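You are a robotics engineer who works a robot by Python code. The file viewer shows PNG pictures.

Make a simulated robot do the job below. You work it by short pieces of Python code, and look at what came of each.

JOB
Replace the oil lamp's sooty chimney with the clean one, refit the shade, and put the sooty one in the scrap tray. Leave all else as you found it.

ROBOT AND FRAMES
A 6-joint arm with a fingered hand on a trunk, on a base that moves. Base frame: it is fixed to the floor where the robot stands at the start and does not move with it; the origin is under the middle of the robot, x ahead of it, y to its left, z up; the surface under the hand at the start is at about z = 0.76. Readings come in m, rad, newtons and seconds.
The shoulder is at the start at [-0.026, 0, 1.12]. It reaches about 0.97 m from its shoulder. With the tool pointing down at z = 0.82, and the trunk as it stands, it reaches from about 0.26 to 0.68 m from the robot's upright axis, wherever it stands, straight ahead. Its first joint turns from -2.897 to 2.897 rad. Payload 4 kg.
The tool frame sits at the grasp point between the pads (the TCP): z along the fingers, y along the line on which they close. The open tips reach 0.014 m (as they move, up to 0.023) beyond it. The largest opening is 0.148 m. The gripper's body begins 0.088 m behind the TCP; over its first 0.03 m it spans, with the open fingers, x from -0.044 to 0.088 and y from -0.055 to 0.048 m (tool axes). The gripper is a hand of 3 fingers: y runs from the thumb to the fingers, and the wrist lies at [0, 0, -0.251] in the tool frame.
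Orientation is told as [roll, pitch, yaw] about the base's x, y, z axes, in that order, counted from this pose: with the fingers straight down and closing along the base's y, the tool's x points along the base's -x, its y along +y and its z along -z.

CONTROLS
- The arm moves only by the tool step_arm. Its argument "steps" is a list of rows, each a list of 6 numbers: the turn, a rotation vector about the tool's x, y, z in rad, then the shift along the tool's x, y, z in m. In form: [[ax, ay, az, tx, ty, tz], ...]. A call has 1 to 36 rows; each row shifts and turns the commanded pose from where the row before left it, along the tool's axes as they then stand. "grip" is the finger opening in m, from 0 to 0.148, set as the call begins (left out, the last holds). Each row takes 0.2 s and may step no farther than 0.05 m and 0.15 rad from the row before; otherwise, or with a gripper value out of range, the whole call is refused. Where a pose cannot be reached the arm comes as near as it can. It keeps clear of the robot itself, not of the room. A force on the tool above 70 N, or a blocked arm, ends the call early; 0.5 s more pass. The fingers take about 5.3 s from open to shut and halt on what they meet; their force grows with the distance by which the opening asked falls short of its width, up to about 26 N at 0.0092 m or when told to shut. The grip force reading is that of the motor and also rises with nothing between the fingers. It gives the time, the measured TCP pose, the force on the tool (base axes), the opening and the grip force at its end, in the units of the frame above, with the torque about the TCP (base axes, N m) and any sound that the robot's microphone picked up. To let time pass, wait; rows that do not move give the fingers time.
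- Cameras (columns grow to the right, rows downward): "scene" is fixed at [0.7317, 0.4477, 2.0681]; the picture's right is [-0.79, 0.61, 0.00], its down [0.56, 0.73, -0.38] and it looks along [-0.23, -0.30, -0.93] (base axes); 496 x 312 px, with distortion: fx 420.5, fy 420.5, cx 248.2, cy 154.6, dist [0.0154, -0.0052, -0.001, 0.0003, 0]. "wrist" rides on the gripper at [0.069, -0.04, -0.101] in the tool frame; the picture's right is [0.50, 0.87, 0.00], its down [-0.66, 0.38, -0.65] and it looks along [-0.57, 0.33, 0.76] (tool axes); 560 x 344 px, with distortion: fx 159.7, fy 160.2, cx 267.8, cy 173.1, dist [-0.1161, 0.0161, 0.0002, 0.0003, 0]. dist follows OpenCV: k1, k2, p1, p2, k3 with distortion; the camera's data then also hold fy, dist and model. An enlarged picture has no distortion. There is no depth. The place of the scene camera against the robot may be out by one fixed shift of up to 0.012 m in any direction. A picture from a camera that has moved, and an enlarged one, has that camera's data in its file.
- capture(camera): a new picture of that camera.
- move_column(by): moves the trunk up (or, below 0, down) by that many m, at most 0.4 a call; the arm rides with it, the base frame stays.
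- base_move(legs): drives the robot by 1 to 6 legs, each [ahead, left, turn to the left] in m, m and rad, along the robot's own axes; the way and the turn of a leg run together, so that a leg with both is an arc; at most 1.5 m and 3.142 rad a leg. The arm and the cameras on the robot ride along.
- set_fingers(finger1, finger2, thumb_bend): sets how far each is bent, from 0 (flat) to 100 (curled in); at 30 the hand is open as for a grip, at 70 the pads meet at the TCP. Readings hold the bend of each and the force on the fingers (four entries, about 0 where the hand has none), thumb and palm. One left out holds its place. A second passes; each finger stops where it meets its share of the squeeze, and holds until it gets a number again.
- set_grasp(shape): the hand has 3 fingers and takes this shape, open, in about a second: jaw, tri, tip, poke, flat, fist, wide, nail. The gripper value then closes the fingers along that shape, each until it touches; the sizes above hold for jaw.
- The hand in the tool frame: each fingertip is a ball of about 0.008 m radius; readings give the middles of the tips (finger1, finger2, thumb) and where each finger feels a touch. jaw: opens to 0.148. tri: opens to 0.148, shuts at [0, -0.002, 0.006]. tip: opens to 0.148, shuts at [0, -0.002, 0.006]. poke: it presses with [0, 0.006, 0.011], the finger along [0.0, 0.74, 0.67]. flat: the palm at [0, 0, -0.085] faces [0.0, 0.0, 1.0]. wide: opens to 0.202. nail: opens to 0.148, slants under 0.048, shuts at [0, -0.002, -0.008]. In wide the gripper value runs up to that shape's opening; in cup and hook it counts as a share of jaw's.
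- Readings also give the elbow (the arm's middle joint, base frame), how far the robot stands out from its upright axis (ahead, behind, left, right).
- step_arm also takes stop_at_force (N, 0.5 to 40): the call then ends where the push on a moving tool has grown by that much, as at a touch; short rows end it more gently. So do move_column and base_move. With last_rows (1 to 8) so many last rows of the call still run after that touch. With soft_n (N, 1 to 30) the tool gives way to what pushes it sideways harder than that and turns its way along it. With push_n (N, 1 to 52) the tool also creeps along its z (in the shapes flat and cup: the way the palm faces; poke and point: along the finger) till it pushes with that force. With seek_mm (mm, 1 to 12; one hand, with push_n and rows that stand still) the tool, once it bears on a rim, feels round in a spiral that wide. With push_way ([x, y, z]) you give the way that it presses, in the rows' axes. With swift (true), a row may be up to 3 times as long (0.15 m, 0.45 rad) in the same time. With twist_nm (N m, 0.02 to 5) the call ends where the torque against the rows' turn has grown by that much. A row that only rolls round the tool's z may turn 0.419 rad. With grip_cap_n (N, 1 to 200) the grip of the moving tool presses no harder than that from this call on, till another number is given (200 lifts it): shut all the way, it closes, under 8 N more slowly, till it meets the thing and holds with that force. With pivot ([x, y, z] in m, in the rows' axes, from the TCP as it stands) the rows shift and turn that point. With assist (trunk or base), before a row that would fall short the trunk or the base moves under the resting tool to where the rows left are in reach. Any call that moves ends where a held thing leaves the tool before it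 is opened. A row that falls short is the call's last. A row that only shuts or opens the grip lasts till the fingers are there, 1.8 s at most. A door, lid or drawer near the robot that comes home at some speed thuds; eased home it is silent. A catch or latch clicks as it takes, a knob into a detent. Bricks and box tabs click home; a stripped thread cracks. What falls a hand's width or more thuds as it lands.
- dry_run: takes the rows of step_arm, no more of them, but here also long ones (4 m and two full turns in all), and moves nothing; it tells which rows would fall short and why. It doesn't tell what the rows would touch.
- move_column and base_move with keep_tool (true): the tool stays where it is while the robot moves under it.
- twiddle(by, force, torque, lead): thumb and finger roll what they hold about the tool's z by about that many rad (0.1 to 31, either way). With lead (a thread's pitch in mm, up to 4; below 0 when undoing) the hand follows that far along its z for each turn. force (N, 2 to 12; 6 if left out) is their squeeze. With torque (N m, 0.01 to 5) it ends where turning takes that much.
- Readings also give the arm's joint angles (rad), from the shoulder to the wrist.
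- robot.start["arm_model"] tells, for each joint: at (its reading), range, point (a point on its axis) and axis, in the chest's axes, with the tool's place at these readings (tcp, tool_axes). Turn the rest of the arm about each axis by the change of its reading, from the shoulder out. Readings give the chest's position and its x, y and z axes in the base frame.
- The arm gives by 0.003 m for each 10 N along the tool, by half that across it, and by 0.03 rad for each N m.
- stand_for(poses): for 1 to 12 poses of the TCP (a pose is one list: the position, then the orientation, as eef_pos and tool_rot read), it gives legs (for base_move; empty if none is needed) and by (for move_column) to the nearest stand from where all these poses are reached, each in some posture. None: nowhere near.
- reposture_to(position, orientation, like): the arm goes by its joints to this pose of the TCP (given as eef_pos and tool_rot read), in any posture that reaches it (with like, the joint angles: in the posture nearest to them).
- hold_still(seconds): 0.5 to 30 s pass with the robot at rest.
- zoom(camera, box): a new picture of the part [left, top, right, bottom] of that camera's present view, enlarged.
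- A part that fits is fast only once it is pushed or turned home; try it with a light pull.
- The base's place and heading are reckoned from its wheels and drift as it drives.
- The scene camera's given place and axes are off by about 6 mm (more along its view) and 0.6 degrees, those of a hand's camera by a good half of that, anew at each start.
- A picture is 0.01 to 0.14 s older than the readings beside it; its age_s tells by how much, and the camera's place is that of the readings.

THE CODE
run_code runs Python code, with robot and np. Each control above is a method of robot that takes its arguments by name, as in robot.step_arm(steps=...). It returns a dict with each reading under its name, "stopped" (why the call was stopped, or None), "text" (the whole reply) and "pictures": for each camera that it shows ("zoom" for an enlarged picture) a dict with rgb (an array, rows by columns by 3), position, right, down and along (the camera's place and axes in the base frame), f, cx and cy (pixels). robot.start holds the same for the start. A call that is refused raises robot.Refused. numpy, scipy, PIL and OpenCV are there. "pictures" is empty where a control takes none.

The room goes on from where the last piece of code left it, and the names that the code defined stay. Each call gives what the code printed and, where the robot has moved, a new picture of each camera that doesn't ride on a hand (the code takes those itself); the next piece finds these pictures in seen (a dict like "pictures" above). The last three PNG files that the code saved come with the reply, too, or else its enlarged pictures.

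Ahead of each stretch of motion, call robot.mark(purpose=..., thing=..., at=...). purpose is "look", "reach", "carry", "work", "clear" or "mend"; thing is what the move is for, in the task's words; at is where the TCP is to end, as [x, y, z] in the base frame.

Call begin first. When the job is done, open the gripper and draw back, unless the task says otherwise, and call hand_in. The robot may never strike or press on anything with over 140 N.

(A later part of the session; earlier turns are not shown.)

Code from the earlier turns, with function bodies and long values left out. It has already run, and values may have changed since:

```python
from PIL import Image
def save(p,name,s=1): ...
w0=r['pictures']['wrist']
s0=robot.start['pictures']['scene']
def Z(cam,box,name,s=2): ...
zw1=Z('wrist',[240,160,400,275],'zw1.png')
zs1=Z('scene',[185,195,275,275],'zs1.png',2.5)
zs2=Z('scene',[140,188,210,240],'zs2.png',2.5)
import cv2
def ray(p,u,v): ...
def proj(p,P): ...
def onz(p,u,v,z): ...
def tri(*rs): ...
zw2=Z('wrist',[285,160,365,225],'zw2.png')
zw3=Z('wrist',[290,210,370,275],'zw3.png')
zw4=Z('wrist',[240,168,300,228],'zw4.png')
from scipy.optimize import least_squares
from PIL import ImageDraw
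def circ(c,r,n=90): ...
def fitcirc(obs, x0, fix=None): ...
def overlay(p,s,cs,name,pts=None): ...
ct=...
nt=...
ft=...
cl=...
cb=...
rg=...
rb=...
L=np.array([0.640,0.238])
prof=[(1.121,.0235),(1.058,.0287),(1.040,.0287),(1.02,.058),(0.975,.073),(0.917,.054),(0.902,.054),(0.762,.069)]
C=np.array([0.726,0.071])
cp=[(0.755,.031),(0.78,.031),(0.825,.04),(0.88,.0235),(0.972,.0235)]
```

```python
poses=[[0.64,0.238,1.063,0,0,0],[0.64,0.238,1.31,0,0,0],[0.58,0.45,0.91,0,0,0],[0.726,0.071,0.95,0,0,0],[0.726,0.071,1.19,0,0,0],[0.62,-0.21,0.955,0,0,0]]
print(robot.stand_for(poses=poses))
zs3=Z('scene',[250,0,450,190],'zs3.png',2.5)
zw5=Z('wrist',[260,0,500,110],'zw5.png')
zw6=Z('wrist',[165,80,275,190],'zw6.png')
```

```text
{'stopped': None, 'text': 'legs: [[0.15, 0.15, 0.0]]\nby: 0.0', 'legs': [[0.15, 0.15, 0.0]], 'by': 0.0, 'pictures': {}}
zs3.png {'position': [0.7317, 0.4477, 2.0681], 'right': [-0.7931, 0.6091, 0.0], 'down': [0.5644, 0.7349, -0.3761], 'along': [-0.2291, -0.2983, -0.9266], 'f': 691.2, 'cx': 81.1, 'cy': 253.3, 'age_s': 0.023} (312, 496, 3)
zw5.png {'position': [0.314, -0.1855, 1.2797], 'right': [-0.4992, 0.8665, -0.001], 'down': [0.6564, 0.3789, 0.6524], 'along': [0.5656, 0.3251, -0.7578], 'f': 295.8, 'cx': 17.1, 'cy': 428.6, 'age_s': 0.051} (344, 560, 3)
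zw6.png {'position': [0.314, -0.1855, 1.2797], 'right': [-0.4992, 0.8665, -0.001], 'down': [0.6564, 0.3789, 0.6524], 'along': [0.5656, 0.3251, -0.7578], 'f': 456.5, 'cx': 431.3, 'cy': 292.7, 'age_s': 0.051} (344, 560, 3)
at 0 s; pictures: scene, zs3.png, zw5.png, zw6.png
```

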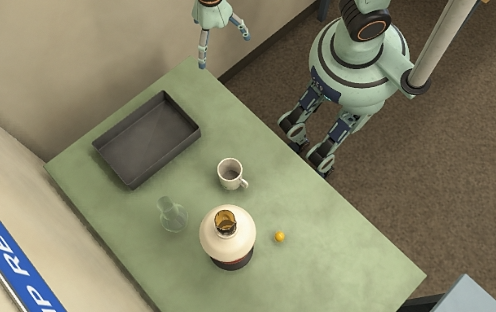

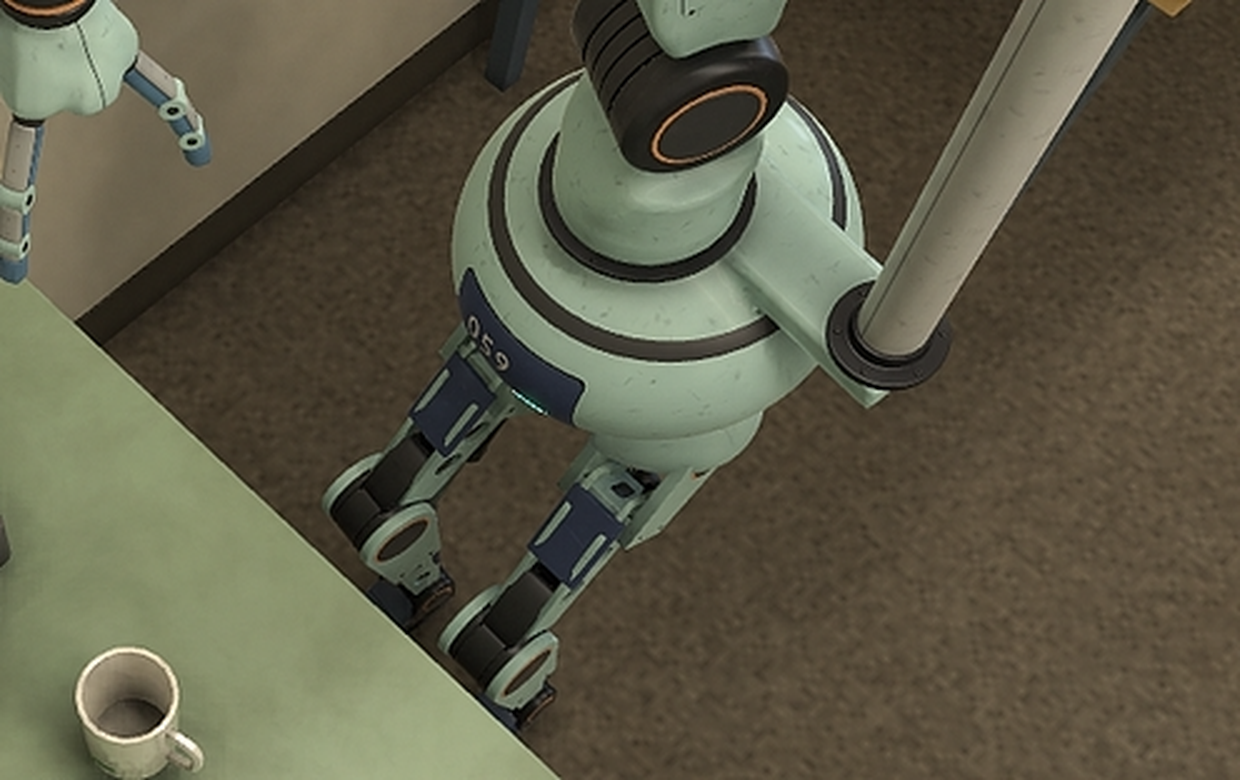

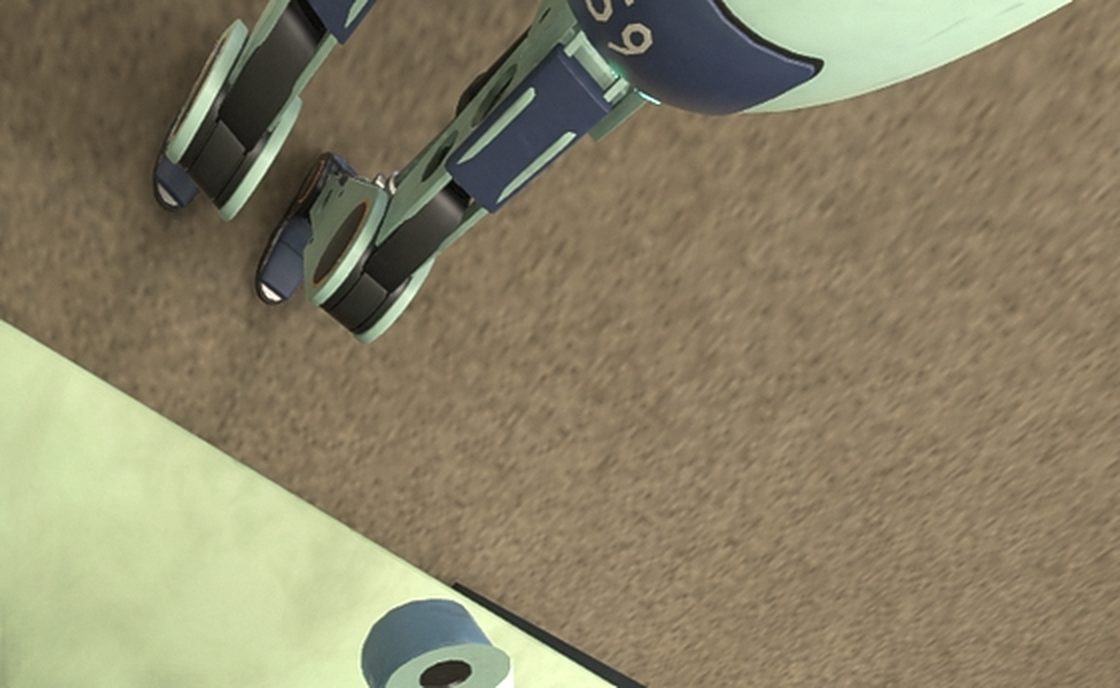

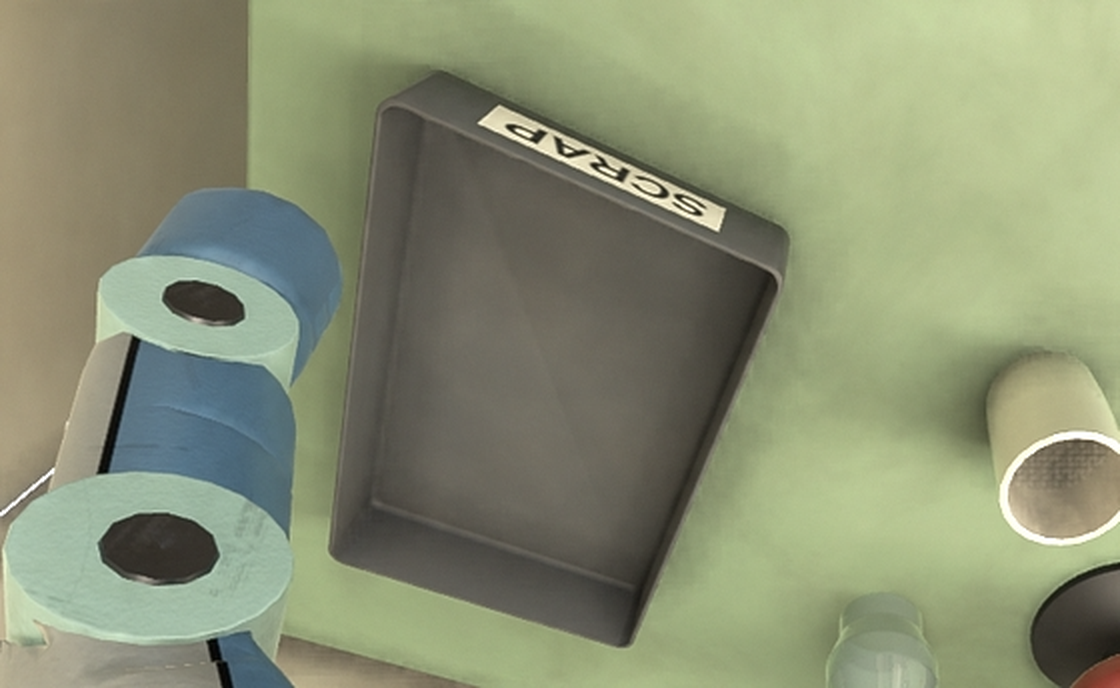

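```python
print('strip',tri(ray(zs3,543/2.5,411/2.5),ray(zw5,658/2,100/2)))
print('badge corner',tri(ray(zs3,584/2.5,382/2.5),ray(zw5,820/2,66/2)))
print('9',tri(ray(zs3,502/2.5,361/2.5),ray(zw5,632/2,40/2)))
print('knee',tri(ray(zs3,468/2.5,660/2.5),ray(zw5,345/2,318/2)))
print('knee2',tri(ray(zs3,350/2.5,525/2.5),ray(zw5,210/2,190/2)))
from scipy.spatial.transform import Rotation as Rot
AM=robot.start['arm_model']
def fk(q):
    R=np.array(AM['tool_axes']).T; p=np.array(AM['tcp']); el=np.array(AM['point'][3])
    for i in reversed(range(7)):
        ax=np.array(AM['axis'][i])
        if np.linalg.norm(ax)<.5: continue
        M=Rot.from_rotvec(ax/np.linalg.norm(ax)*(q[i]-AM['at'][i])).as_matrix(); o=np.array(AM['point'][i])
        p=o+M@(p-o); R=M@R
    return p,R
R0=np.diag([-1.,1,-1])
def Rof(rpy): return Rot.from_euler('xyz',rpy).as_matrix()@R0
def ik(P,R,cp,ca,q0=None):
    ca=np.array(ca); Pc=ca@(np.array(P)-cp); Rc=ca@R
    idx=[0,1,3,4,5,6]; q0=np.array(AM['at'] if q0 is None else q0)
    def f(v):
        q=q0.copy(); q[idx]=v; p,Rr=fk(q)
        return np.r_[p-Pc,0.3*Rot.from_matrix(Rr@Rc.T).as_rotvec()]
    rg=np.array(AM['range'])[idx]
    o=least_squares(f,q0[idx],bounds=(rg[:,0],rg[:,1])); q=q0.copy(); q[idx]=o.x
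    return q,np.linalg.norm(o.fun)
cp0=np.array(robot.start['chest position']); ca0=robot.start['chest axes']
for b in [(0.15,0.15),(0.13,0.17),(0.11,0.18),(0.09,0.2)]:
    print(b)
    for P in poses+[[0.64,0.238,1.29,0,0,0]]:
        q,e=ik(P[:3],Rof(P[3:]),cp0+[b[0],b[1],0],ca0); print('  ',P[:3],q,round(e,4))
```

```text
strip (array([0.0638, 0.049 , 0.7845]), [np.float64(0.001183944172913798), np.float64(0.0011839441729137076)])
badge corner (array([0.0551, 0.07  , 0.8505]), [np.float64(0.0020050794511786104), np.float64(0.002005079451178764)])
9 (array([0.0771, 0.0032, 0.8181]), [np.float64(0.0015310860176668587), np.float64(0.0015310860176668117)])
knee (array([0.1191, 0.1   , 0.3936]), [np.float64(0.001745872225881097), np.float64(0.0017458722258810715)])
knee2 (array([ 0.1212, -0.0931,  0.4001]), [np.float64(0.0027442635369402664), np.float64(0.0027442635369402555)])
(0.15, 0.15)
   [0.64, 0.238, 1.063] [-0.1784  0.3205  0.      1.5942 -0.0276  1.0911 -1.3813] 0.0
   [0.64, 0.238, 1.31] [-0.1916  0.3136  0.      0.8795 -0.0271  1.8129 -1.3875] 0.0
   [0.58, 0.45, 0.91] [-0.5911  0.5996  0.      1.6411 -0.1082  0.7889 -0.9077] 0.0
   [0.726, 0.071, 0.95] [ 0.1353  0.663   0.      1.3368  0.0218  1.0051 -1.7166] 0.0
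   [0.726, 0.071, 1.19] [ 0.1432  0.5372  0.      0.8575  0.0195  1.6102 -1.712 ] 0.0
   [0.62, -0.21, 0.955] [ 0.6449  0.6985  0.      1.3019  0.0962  1.0326 -2.2607] 0.0
   [0.64, 0.238, 1.29] [-0.1904  0.2886  0.      0.9795 -0.0265  1.7379 -1.3865] 0.0
(0.13, 0.17)
   [0.64, 0.238, 1.063] [-0.1328  0.3627  0.      1.5239 -0.0204  1.1182 -1.4304] 0.0
   [0.64, 0.238, 1.31] [-0.1423  0.3856  0.      0.7595 -0.0205  1.8598 -1.4357] 0.0
   [0.58, 0.45, 0.91] [-0.5402  0.6095  0.      1.6138 -0.0986  0.8021 -0.9662] 0.0
   [0.726, 0.071, 0.95] [ 0.1632  0.7263  0.      1.2141  0.0254  1.0651 -1.7449] 0.0
   [0.726, 0.071, 1.19] [ 0.1725  0.6523  0.      0.6495  0.0236  1.7037 -1.7386] 0.0
   [0.62, -0.21, 0.955] [ 0.6514  0.78    0.      1.1437  0.093   1.1095 -2.2592] 0.0
   [0.64, 0.238, 1.29] [-0.1415  0.353   0.      0.875  -0.02    1.7769 -1.4347] 0.0
(0.11, 0.18)
   [0.64, 0.238, 1.063] [-0.109   0.4116  0.      1.4416 -0.0165  1.1512 -1.4561] 0.0
   [0.64, 0.238, 1.31] [-0.1165  0.4869  0.      0.582  -0.0173  1.9355 -1.4615] 0.0
   [0.58, 0.45, 0.91] [-0.5064  0.6342  0.      1.5595 -0.0906  0.829  -1.0072] 0.0
   [0.726, 0.071, 0.95] [ 0.1737  0.7924  0.      1.0843  0.0261  1.129  -1.7542] 0.0
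   [0.726, 0.071, 1.19] [ 0.1832  0.8761  0.      0.2108  0.0265  1.916  -1.7433] 0.0014
   [0.62, -0.21, 0.955] [ 0.6452  0.8529  0.      0.9987  0.0893  1.1808 -2.2455] 0.0
   [0.64, 0.238, 1.29] [-0.1159  0.4363  0.      0.7343 -0.0166  1.8338 -1.4603] 0.0
(0.09, 0.2)
   [0.64, 0.238, 1.063] [-0.0686  0.4613  0.      1.3561 -0.0103  1.1865 -1.499 ] 0.0
   [0.64, 0.238, 1.31] [-0.0732  0.5881  0.      0.3993 -0.0113  2.0071 -1.5032] 0.0044
   [0.58, 0.45, 0.91] [-0.4583  0.6504  0.      1.5207 -0.0813  0.8482 -1.0625] 0.0
   [0.726, 0.071, 0.95] [ 0.1985  0.8764  0.      0.9182  0.0288  1.2117 -1.7776] 0.0
   [0.726, 0.071, 1.19] [ 0.2091  0.8858  0.      0.2108  0.0302  1.8731 -1.7679] 0.0181
   [0.62, -0.21, 0.955] [ 0.6512  0.97    0.      0.7656  0.0865  1.2969 -2.2409] 0.0
   [0.64, 0.238, 1.29] [-0.0728  0.5429  0.      0.543  -0.0108  1.918  -1.5024] 0.0
at 0 s; pictures: none, as the robot has not moved
```

```python
robot.mark(purpose='reach',thing='lamp shade',at=[0.64,0.238,1.063])
r=robot.base_move(legs=[[0.142,0.123,0.1]]); print(r['text']); print(r['pictures'].keys())
last=r
w1=robot.capture(camera='wrist')['pictures']['wrist']; save(w1,'w1.png',2)
s1=robot.capture(camera='scene')['pictures']['scene']; save(s1,'s1.png',3)
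print({k:v for k,v in s1.items() if k!='rgb'})
```

```text
t: 2.1
eef_pos: [0.5309, 0.0249, 1.1814]
tool_rot: [-0.001, 0.0, 0.106]
force: [-0.2, -0.5, 0.0]
moment: [0.01, 0.02, -0.02]
width: 0.148
grip_force: 0.2
shape: jaw
bend: [30.0, 30.0, 30.0]
finger forces: [0.1, 0.1, 0.0, 0.0, 0.0, 0.0]
fingertips: [[0.0711, 0.041, 0.0055], [-0.0705, 0.0407, 0.0066], [-0.0003, -0.0818, 0.0054]]
joint angles: [0.382, 0.014, 0.0, 1.693, 0.054, 1.307, -1.963]
elbow: [0.1974, 0.1223, 1.4861]
trunk travel left (down, up): [-0.27, 0.047]
robot x, y, heading: [0.1319, 0.1302, 0.106]
stands out: [0.466, 0.281, 0.347, 0.26]
chest position: [0.0775, 0.1254, 1.124]
chest axes: [[0.985, 0.1037, -0.1377], [-0.1047, 0.9945, -0.0001], [0.1369, 0.0145, 0.9905]]
dict_keys([])
{'position': array([0.7317, 0.4477, 2.0681]), 'right': array([-0.7931,  0.6091,  0.    ]), 'down': array([ 0.5644,  0.7349, -0.3761]), 'along': array([-0.2291, -0.2983, -0.9266]), 'f': 420.5, 'cx': 248.2, 'cy': 154.6, 'fy': 420.5, 'dist': array([ 0.0154, -0.0052, -0.001 ,  0.0003,  0.    ]), 'model': 'radial', 'age_s': 0.034}
at 2 s; pictures: scene, w1.png, s1.png
```

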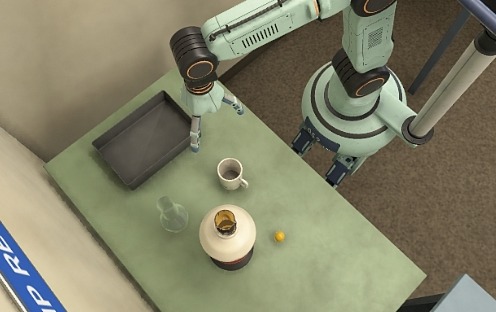

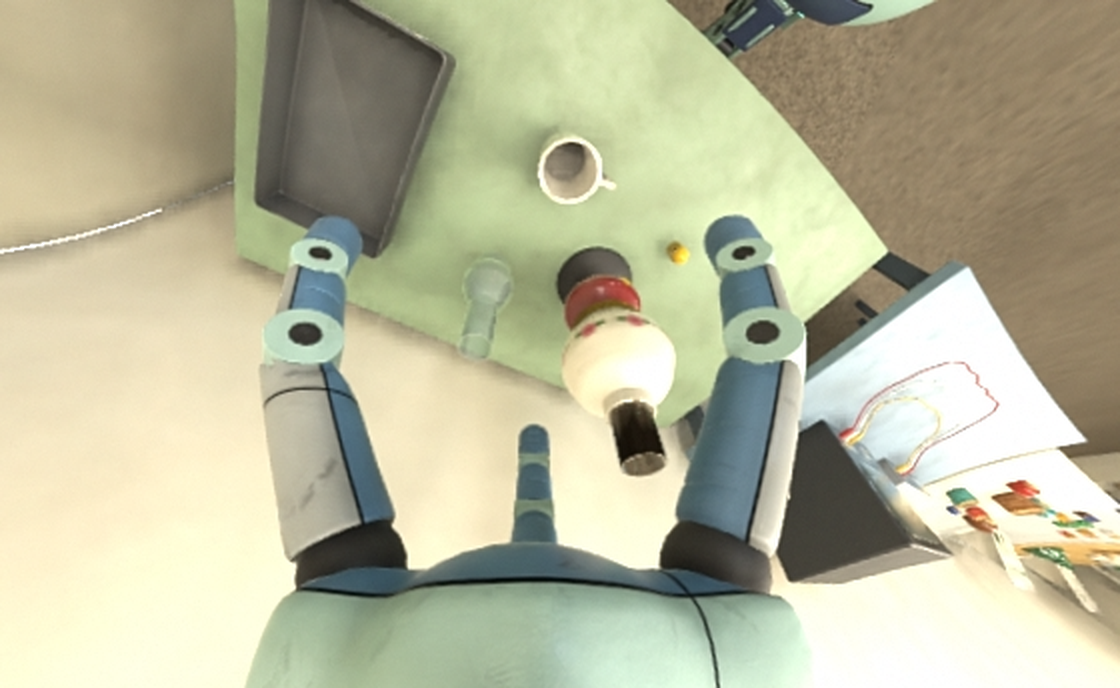

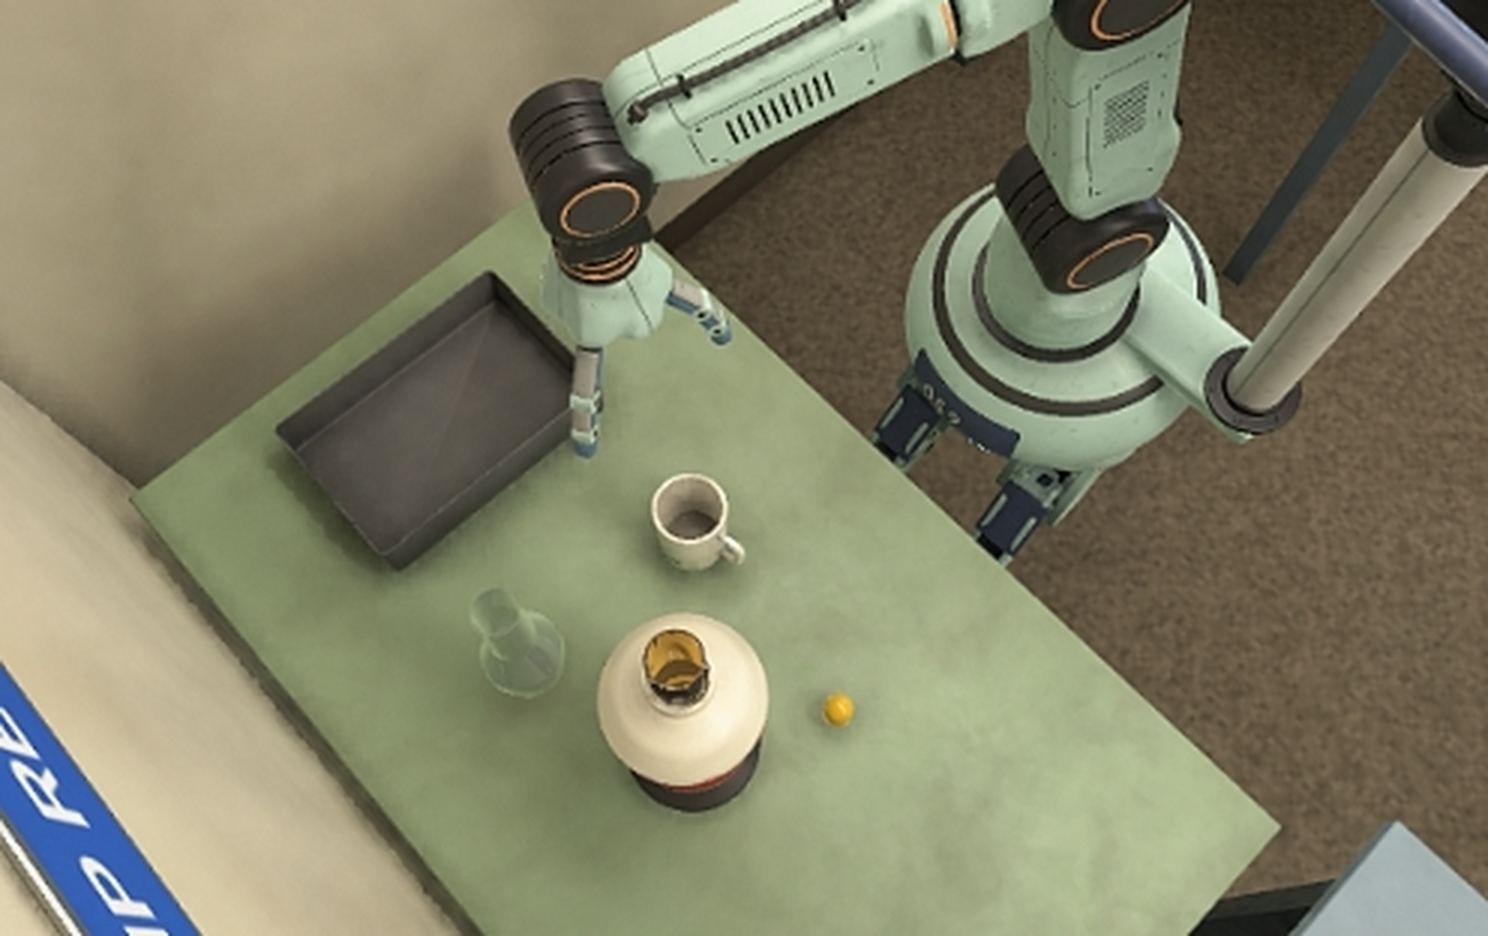

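```python
a1=Z('wrist',[270,182,366,242],'a1.png')
a2=Z('wrist',[195,124,291,184],'a2.png')
a3=Z('wrist',[250,118,370,192],'a3.png')
```

```text
a1.png {'position': [0.4667, -0.0224, 1.2818], 'right': [-0.5887, 0.8084, -0.0007], 'down': [0.6106, 0.4453, 0.6548], 'along': [0.5298, 0.385, -0.7557], 'f': 846.9, 'cx': -5.2, 'cy': -47.2, 'age_s': 0.028} (344, 560, 3)
a2.png {'position': [0.4667, -0.0224, 1.2818], 'right': [-0.5887, 0.8084, -0.0007], 'down': [0.6106, 0.4453, 0.6548], 'along': [0.5298, 0.385, -0.7557], 'f': 885.7, 'cx': 424.0, 'cy': 281.9, 'age_s': 0.028} (344, 560, 3)
a3.png {'position': [0.4667, -0.0224, 1.2818], 'right': [-0.5887, 0.8084, -0.0007], 'down': [0.6106, 0.4453, 0.6548], 'along': [0.5298, 0.385, -0.7557], 'f': 698.0, 'cx': 81.1, 'cy': 256.7, 'age_s': 0.028} (344, 560, 3)
at 2 s; pictures: a1.png, a2.png, a3.png
```

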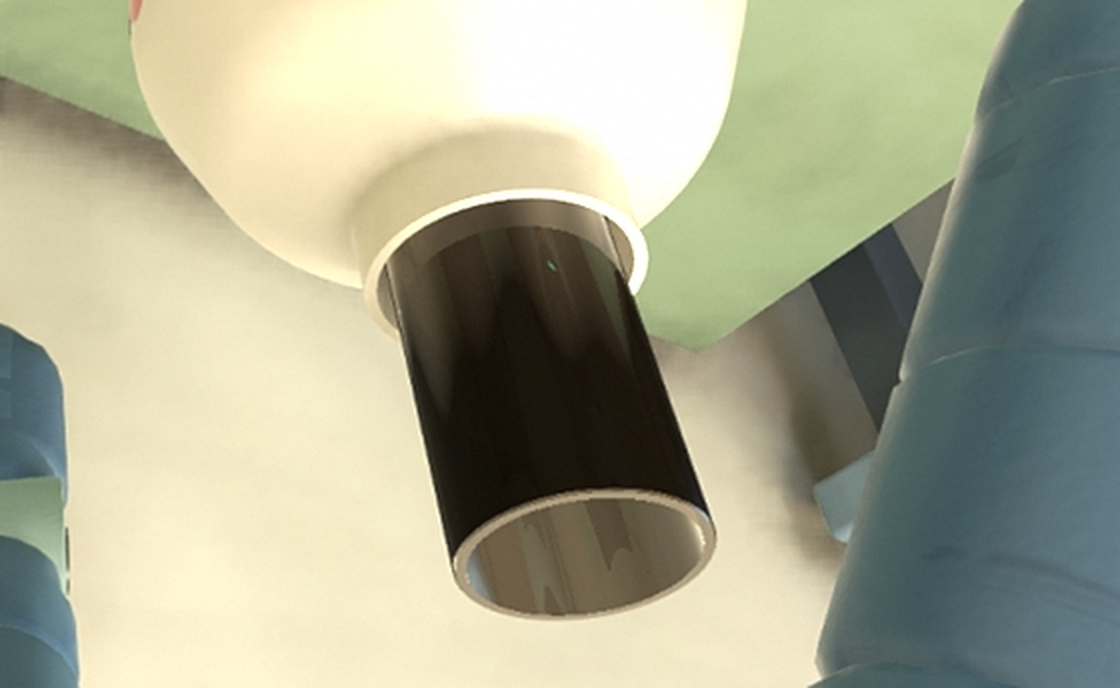

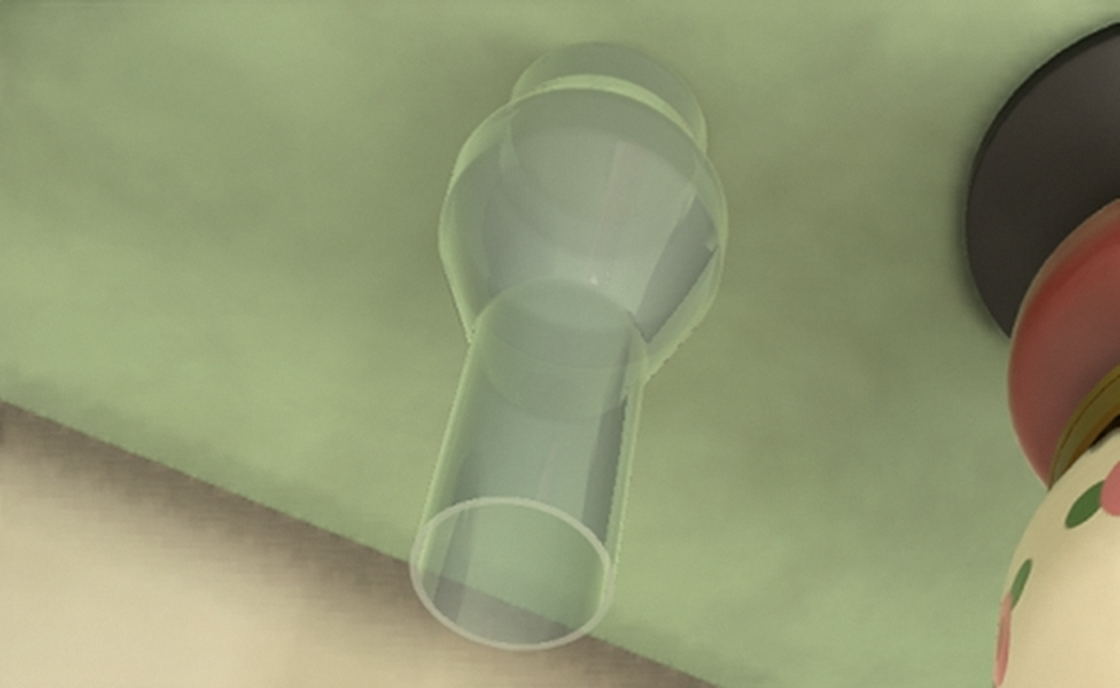

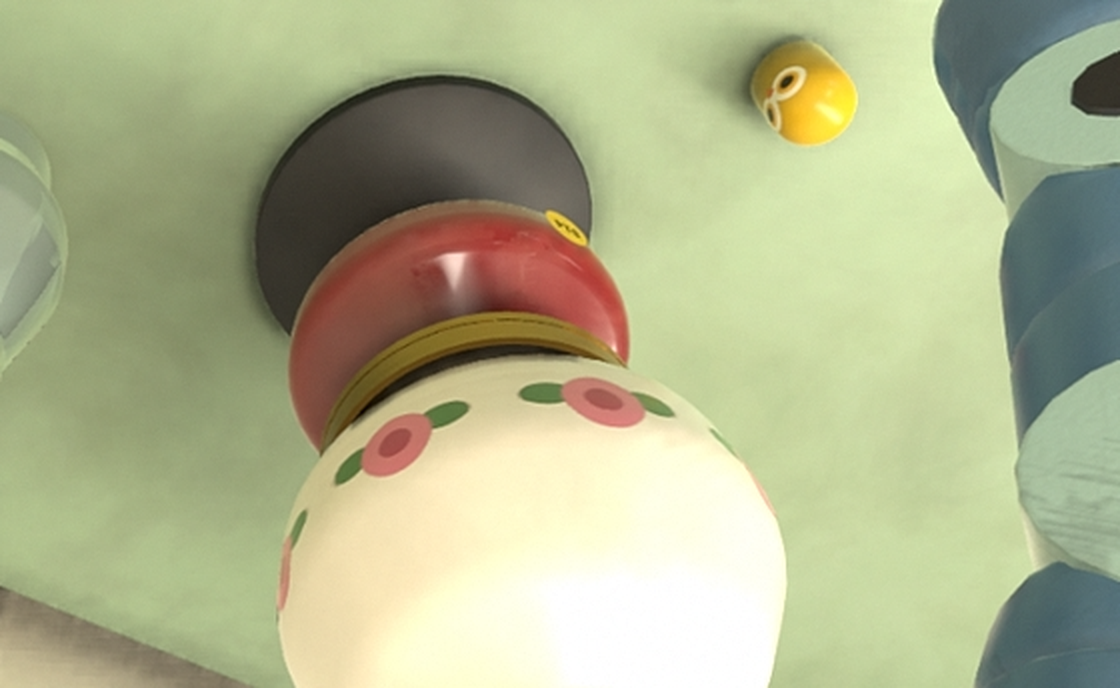

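```python
YAW=0.106
def rows_to(wps,start=None,Rs=None,Re=None,step=0.04,ease=True):
    p0=np.array(last['eef_pos'] if start is None else start,float)
    Rs=Rof(last['tool_rot']) if Rs is None else Rs
    Re=Rs if Re is None else Re
    W=np.vstack([p0,np.atleast_2d(wps)]); s=np.r_[0,np.cumsum(np.linalg.norm(np.diff(W,axis=0),axis=1))]
    n=max(1,int(np.ceil(s[-1]/step)))
    w=np.ones(n)
    if ease and n>=2:
        n+=1; w=np.ones(n); w[0]=w[-1]=0.5
    u=np.r_[0,np.cumsum(w)]/w.sum()
    P=np.c_[[np.interp(u*s[-1],s,W[:,k]) for k in range(3)]].T
    rv=Rot.from_matrix(Rs.T@Re).as_rotvec(); rows=[]
    for i in range(n):
        Ri=Rs@Rot.from_rotvec(rv*u[i]).as_matrix()
        rows.append([*(rv*(u[i+1]-u[i])),*(Ri.T@(P[i+1]-P[i]))])
    return [[float(x) for x in r] for r in rows]
def show(r):
    print({k:r.get(k) for k in ['t','stopped','eef_pos','tool_rot','force','moment','width','grip_force','bend','finger forces','fingertips']})
    ex=[l for l in r['text'].split('\n') if l.split(':')[0] not in ('t','eef_pos','tool_rot','force','moment','width','grip_force','shape','bend','finger forces','fingertips','elbow','stands out','chest axes','robot x, y, heading')]
    print('   ',ex)
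def run(rows,**k):
    global last
    last=robot.step_arm(steps=rows,**k); show(last); return last
STILL=[0.]*6
rows=rows_to([[0.64,0.238,1.165]]); print(robot.dry_run(steps=rows)['text'])
run(rows,grip=0.10)
w2=robot.capture(camera='wrist')['pictures']['wrist']; save(w2,'w2.png',2)
b1=Z('wrist',[170,90,366,210],'b1.png')
```

```text
every row is in reach
fingertips at the last pose, as now bent (base frame): [[0.564, 0.272, 1.159], [0.705, 0.286, 1.159], [0.648, 0.157, 1.159]]
{'t': 4.0, 'stopped': None, 'eef_pos': [0.6394, 0.2402, 1.1649], 'tool_rot': [-0.002, 0.002, 0.106], 'force': [0.6, -0.2, -0.3], 'moment': [0.04, 0.0, 0.03], 'width': 0.0975, 'grip_force': 0.1, 'bend': [44.0, 44.0, 44.0], 'finger forces': [0.0, 0.0, 0.1, 0.1, 0.0, 0.0], 'fingertips': [[0.049, 0.0286, 0.0058], [-0.049, 0.0284, 0.0052], [-0.0001, -0.0578, 0.006]]}
    ['joint angles: [-0.113, 0.311, 0.0, 1.307, -0.017, 1.388, -1.456]', "joints allow a turn about the tool's z of: [4.363, -1.396]", 'trunk travel left (down, up): [-0.27, 0.047]', 'chest position: [0.0772, 0.1253, 1.124]']
b1.png {'position': [0.5736, 0.1932, 1.2646], 'right': [-0.5882, 0.8087, -0.0005], 'down': [0.6124, 0.4458, 0.6529], 'along': [0.5283, 0.3837, -0.7574], 'f': 420.1, 'cx': 279.4, 'cy': 239.2, 'age_s': 0.052} (344, 560, 3)
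at 4 s; pictures: scene, w2.png, b1.png
```

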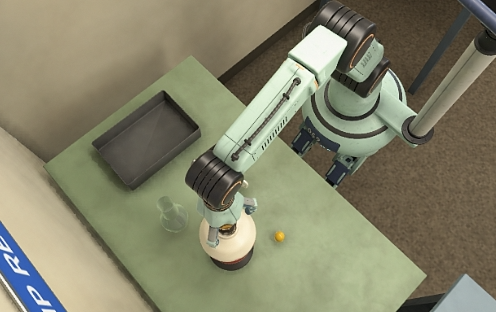

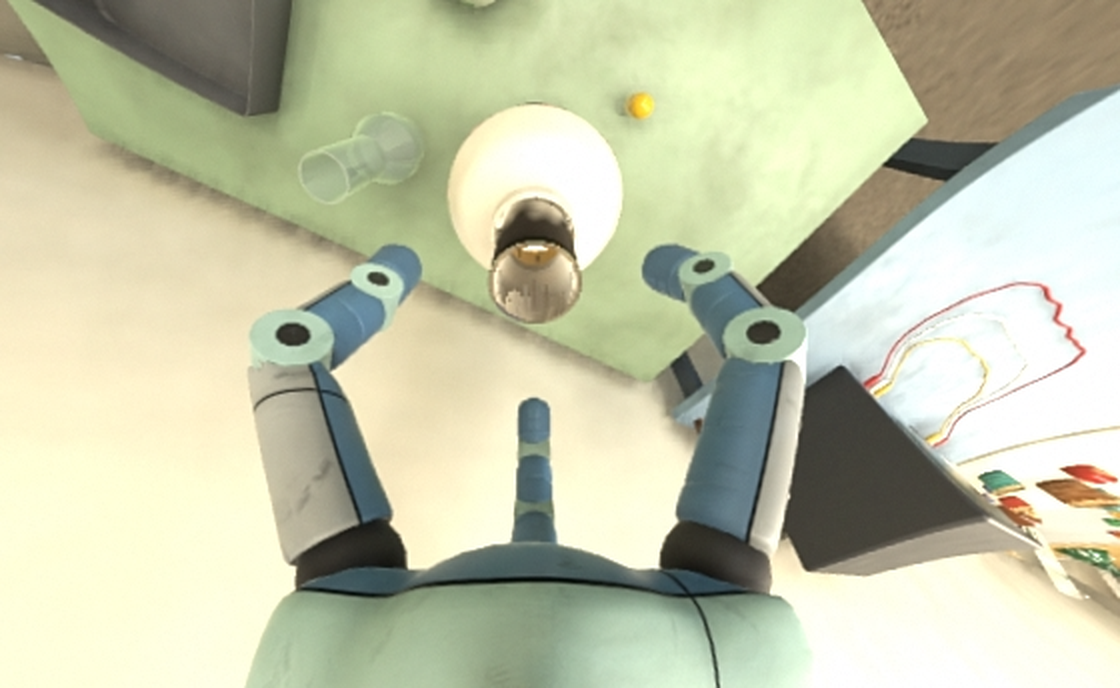

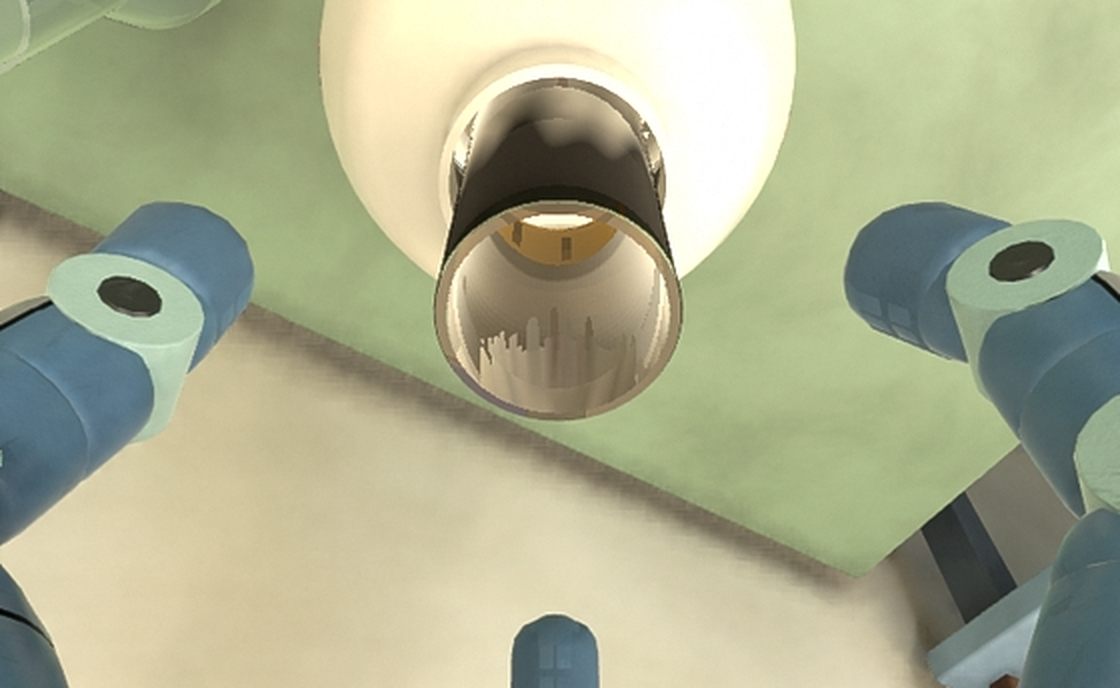

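```python
b2=Z('wrist',[135,48,231,108],'b2.png')
ctA=[(453,570),(470,533),(520,503),(580,490),(620,488),(670,496),(705,514),(717,540),(700,572),(660,599),(610,615),(560,620),(510,615),(470,598)]
ctB=[(434,310),(450,254),(495,214),(557,199),(620,215),(665,255),(683,310),(668,362),(620,406),(560,420),(500,408),(452,368)]
ntA=[(363,297),(378,255),(420,220),(470,197),(530,188),(590,197),(630,218),(649,256),(638,290),(380,327)]
ntB=[(438,178),(452,122),(495,79),(557,63),(618,80),(660,122)]
for n,o,x in [('ct',[(a1,2,ctA),(b1,2,ctB)],[.64,.238,1.12,.0235]),('nt',[(a1,2,ntA),(b1,2,ntB)],[.64,.238,1.058,.0287])]:
    print(n,fitcirc(o,x))
print('neckbase',fitcirc([(a1,2,[(358,205),(400,160),(450,136),(510,126),(570,135),(605,155)])],[.64,.238,1.04,.0287],fix=[0,1,3]))
tips=np.array(last['fingertips']); Rm=Rof(last['tool_rot'])
overlay(b1,2,[],'o1.png',pts=np.array(last['eef_pos'])+tips@Rm.T)
```

```text
b2.png {'position': [0.5736, 0.1932, 1.2646], 'right': [-0.5882, 0.8087, -0.0005], 'down': [0.6124, 0.4458, 0.6529], 'along': [0.5283, 0.3837, -0.7574], 'f': 669.7, 'cx': 691.1, 'cy': 623.0, 'age_s': 0.052} (344, 560, 3)
ct (array([0.6405, 0.2406, 1.1239, 0.0238]), np.float64(1.5394803293426254))
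nt (array([0.6411, 0.2404, 1.0613, 0.0296]), np.float64(1.1331837463287104))
neckbase (array([0.64  , 0.238 , 1.046 , 0.0287]), np.float64(0.3022817722856723))
at 4 s; pictures: b2.png, o1.png
```

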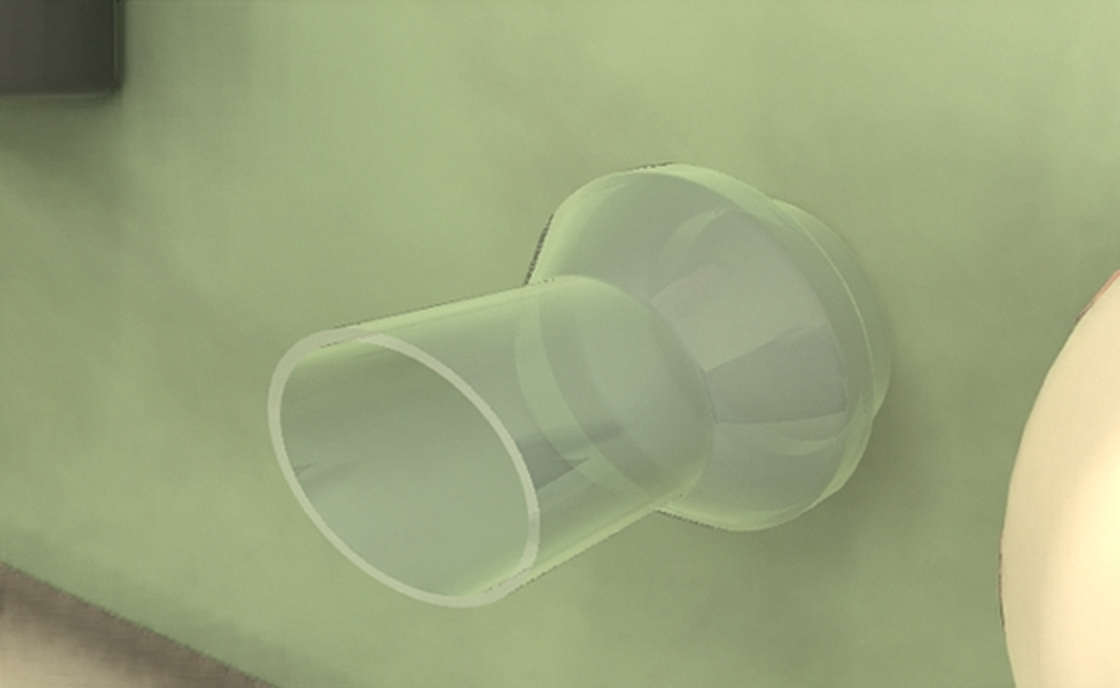

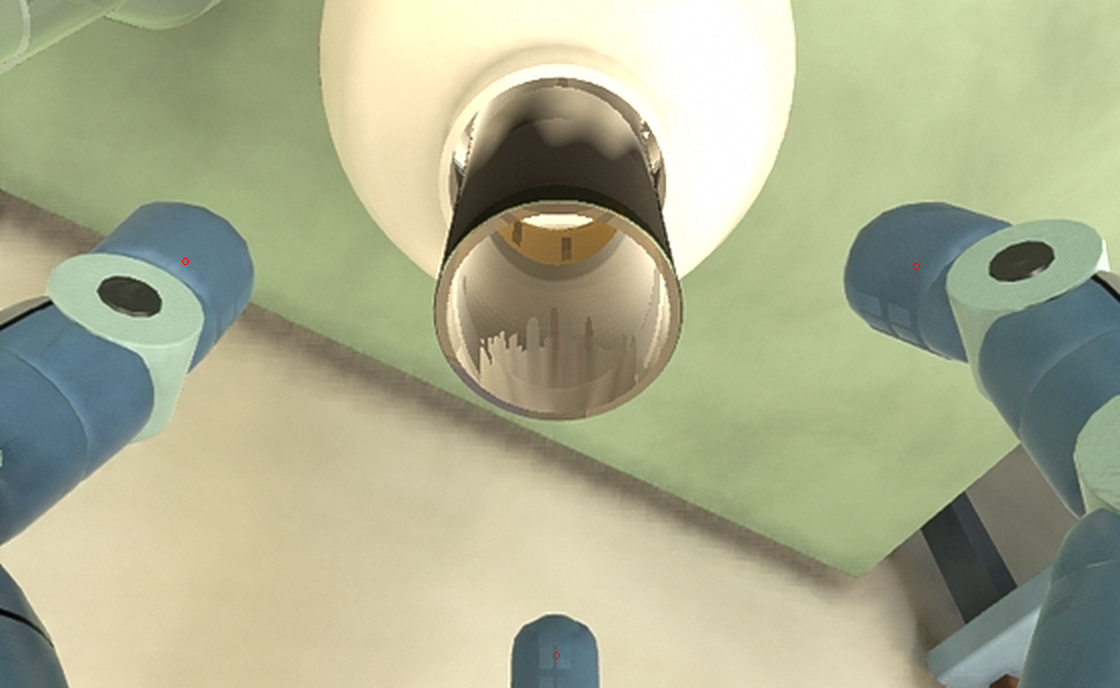

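```python
clA=[(410,563),(425,524),(460,503),(500,497),(550,507),(595,540),(613,585),(600,618),(565,642),(520,651),(470,638),(428,606)]
clB=[(267,405),(283,355),(330,330),(400,341),(460,378),(510,432),(540,510),(525,575),(465,608),(400,592),(340,552),(290,485)]
print('clean',fitcirc([(a2,2,clA),(b2,2,clB)],[.726,.071,.972,.0235]))
RD=Rof([0,0,YAW])
rows=rows_to([[0.6405,0.2408,1.058]],Re=RD,step=0.025)
run(rows,grip=0.082)
c1=Z('wrist',[150,110,386,290],'c1.png')
```

```text
clean (array([0.7296, 0.0742, 0.9738, 0.0235]), np.float64(2.116674287781504))
{'t': 5.5, 'stopped': None, 'eef_pos': [0.6402, 0.2404, 1.0568], 'tool_rot': [-0.001, 0.0, 0.106], 'force': [0.2, -0.5, -0.7], 'moment': [-0.03, 0.01, -0.01], 'width': 0.0814, 'grip_force': 0.1, 'bend': [48.0, 48.0, 47.0], 'finger forces': [0.1, 0.1, 0.0, 0.1, 0.1, 0.1], 'fingertips': [[0.042, 0.0237, 0.0058], [-0.0423, 0.0235, 0.0056], [0.0006, -0.0491, 0.006]]}
    ['joint angles: [-0.106, 0.379, 0.0, 1.515, -0.016, 1.112, -1.457]', "joints allow a turn about the tool's z of: [4.363, -1.571]", 'trunk travel left (down, up): [-0.27, 0.047]', 'chest position: [0.0775, 0.1254, 1.124]']
c1.png {'position': [0.576, 0.1918, 1.1561], 'right': [-0.5888, 0.8082, 0.0002], 'down': [0.6125, 0.4461, 0.6526], 'along': [0.5274, 0.3844, -0.7577], 'f': 270.0, 'cx': 279.8, 'cy': 116.4, 'age_s': 0.038} (344, 560, 3)
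at 6 s; pictures: scene, c1.png
```

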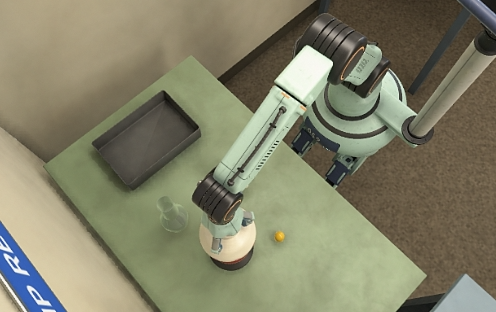

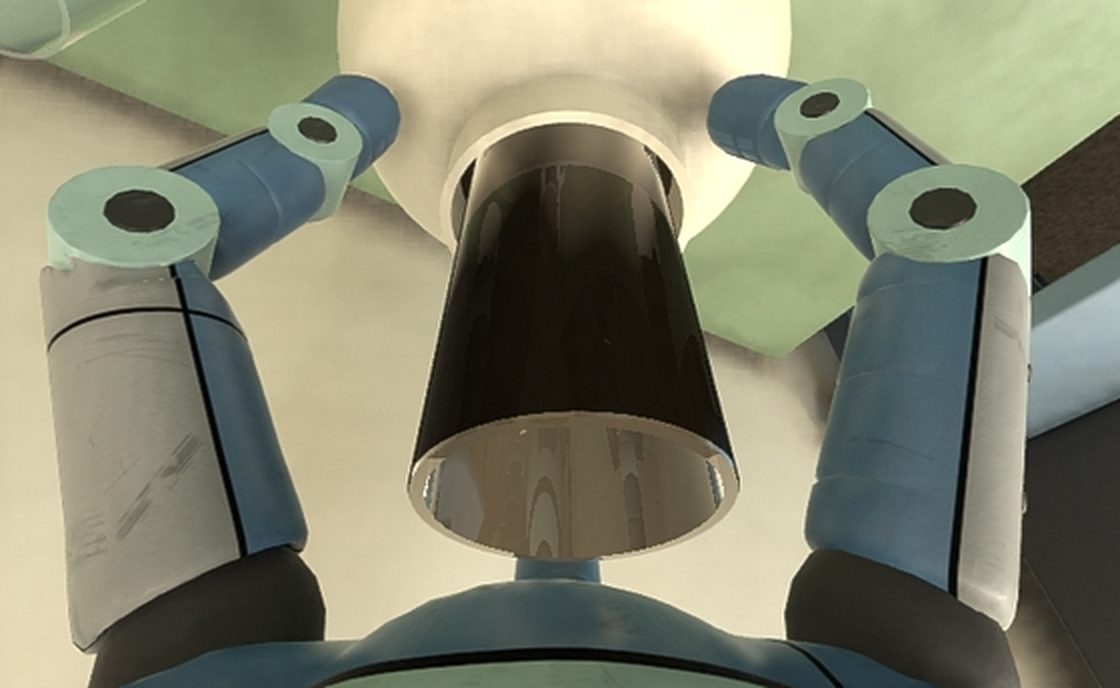

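```python
def toolcam(p):
    q=dict(p); q['position']=np.array([0.069,-0.04,-0.101])
    rt=np.array([0.5,np.sqrt(3)/2,0]); h=np.array([-np.sqrt(3)/2,0.5,0]); s=0.6528; c=np.sqrt(1-s*s)
    q['right']=rt; q['along']=h*s+np.array([0,0,c]); q['down']=h*c+np.array([0,0,-s]); return q
ctC=[(407,490),(425,452),(480,423),(570,411),(660,423),(720,450),(742,487),(722,523),(660,552),(580,562),(490,552),(428,524)]
ntC=[(440,198),(455,158),(495,126),(565,111),(635,127),(678,160),(693,200),(452,243),(684,240)]
print(fitcirc([(toolcam(c1),2,ctC)],[0,0,-.066,.0238],fix=[3]))
print(fitcirc([(toolcam(c1),2,ntC)],[0,0,-.004,.0296],fix=[3]))
print(fitcirc([(toolcam(b1),2,ctB)],[0,0,.04,.0238],fix=[3]))
print(fitcirc([(a1,2,ctA),(b1,2,ctB),(c1,2,ctC)],[.64,.24,1.12,.0238]))
print(fitcirc([(a1,2,ntA),(b1,2,ntB),(c1,2,ntC)],[.64,.24,1.06,.0296]))
overlay(toolcam(c1),2,[[0,0,-0.004,.0296],[0,0,0.012,.0296],[0,0,-.067,.0238]],'o1.png',pts=last['fingertips'])
```

```text
(array([ 0.0006,  0.0017, -0.0673,  0.0238]), np.float64(0.6356925285195898))
(array([-0.0012,  0.0022, -0.0018,  0.0296]), np.float64(0.8435529148835498))
(array([-0.0023,  0.0008,  0.0409,  0.0238]), np.float64(0.24488739430562606))
(array([0.6411, 0.2415, 1.1223, 0.0242]), np.float64(2.346629850200064))
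(array([0.6404, 0.24  , 1.0611, 0.0293]), np.float64(1.7452560240347963))
at 6 s; pictures: o1.png
```

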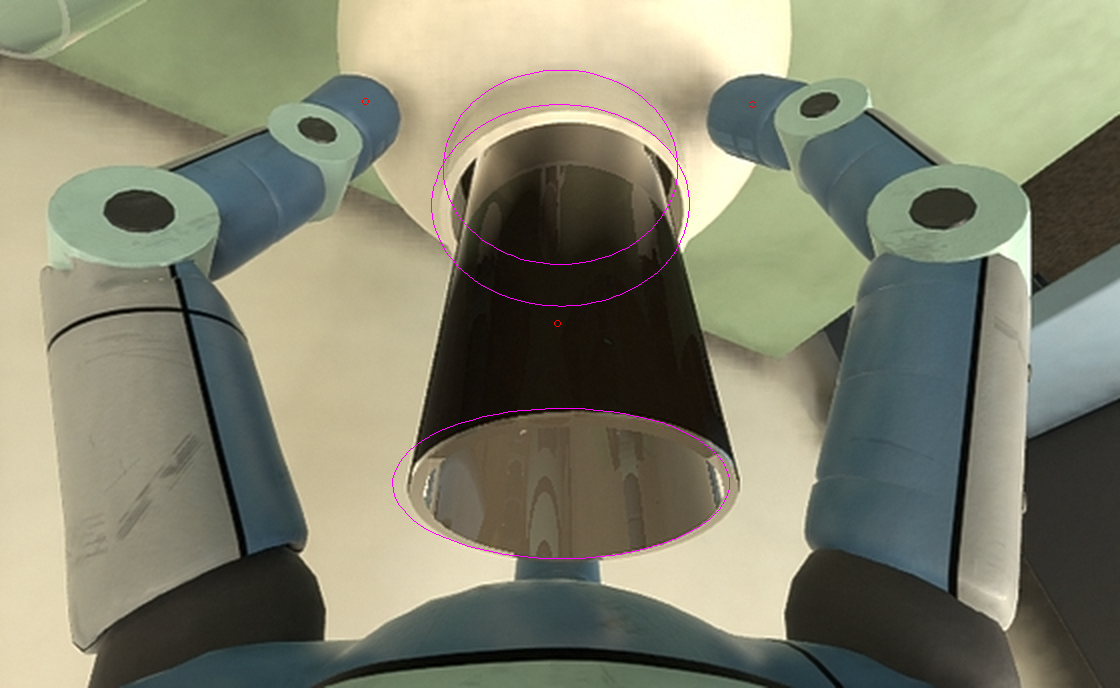

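```python
cmd=np.array([0.6411,0.2386,1.058])
def go(wps,step=0.04,ease=True,tail=0,**k):
    global cmd
    wps=np.atleast_2d(np.array(wps,float))
    rows=rows_to(wps,start=cmd,Rs=RD,step=step,ease=ease)+[STILL]*tail
    r=run(rows,**k)
    if r['stopped']: print('STOPPED',r['stopped']); cmd=np.array(r['eef_pos'])
    else: cmd=wps[-1].copy()
    print('cmd',cmd,'err',np.array(r['eef_pos'])-cmd); return r
go([0.6409,0.2408,1.058],grip=0.0,grip_cap_n=15,tail=2)
c2=Z('wrist',[150,110,386,290],'c2.png')
```

```text
{'t': 6.6, 'stopped': None, 'eef_pos': [0.6401, 0.2418, 1.0574], 'tool_rot': [-0.001, 0.0, 0.106], 'force': [-0.6, 0.2, 0.1], 'moment': [0.0, -0.01, 0.02], 'width': 0.059, 'grip_force': 0.0, 'bend': [54.0, 54.0, 54.0], 'finger forces': [1.3, 0.1, 0.2, 0.1, 0.6, 0.0], 'fingertips': [[0.0332, 0.0189, 0.0059], [-0.0323, 0.0194, 0.0061], [-0.0004, -0.0381, 0.006]]}
    ['mean force: [-0.23, -0.1, 0.03]', 'touch: [[0.0276, 0.0153, 0.0064], -, [0.0013, -0.0306, 0.0063]]', 'joint angles: [-0.112, 0.38, 0.0, 1.513, -0.017, 1.112, -1.454]', "joints allow a turn about the tool's z of: [4.363, -1.571]", 'trunk travel left (down, up): [-0.27, 0.047]', 'chest position: [0.0773, 0.1254, 1.124]']
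cmd [0.6409 0.2408 1.058 ] err [-0.0008  0.001  -0.0006]
c2.png {'position': [0.576, 0.1956, 1.1563], 'right': [-0.5894, 0.8079, -0.0004], 'down': [0.611, 0.446, 0.654], 'along': [0.5285, 0.3852, -0.7565], 'f': 270.0, 'cx': 279.8, 'cy': 116.4, 'age_s': 0.024} (344, 560, 3)
at 7 s; pictures: scene, c2.png
```

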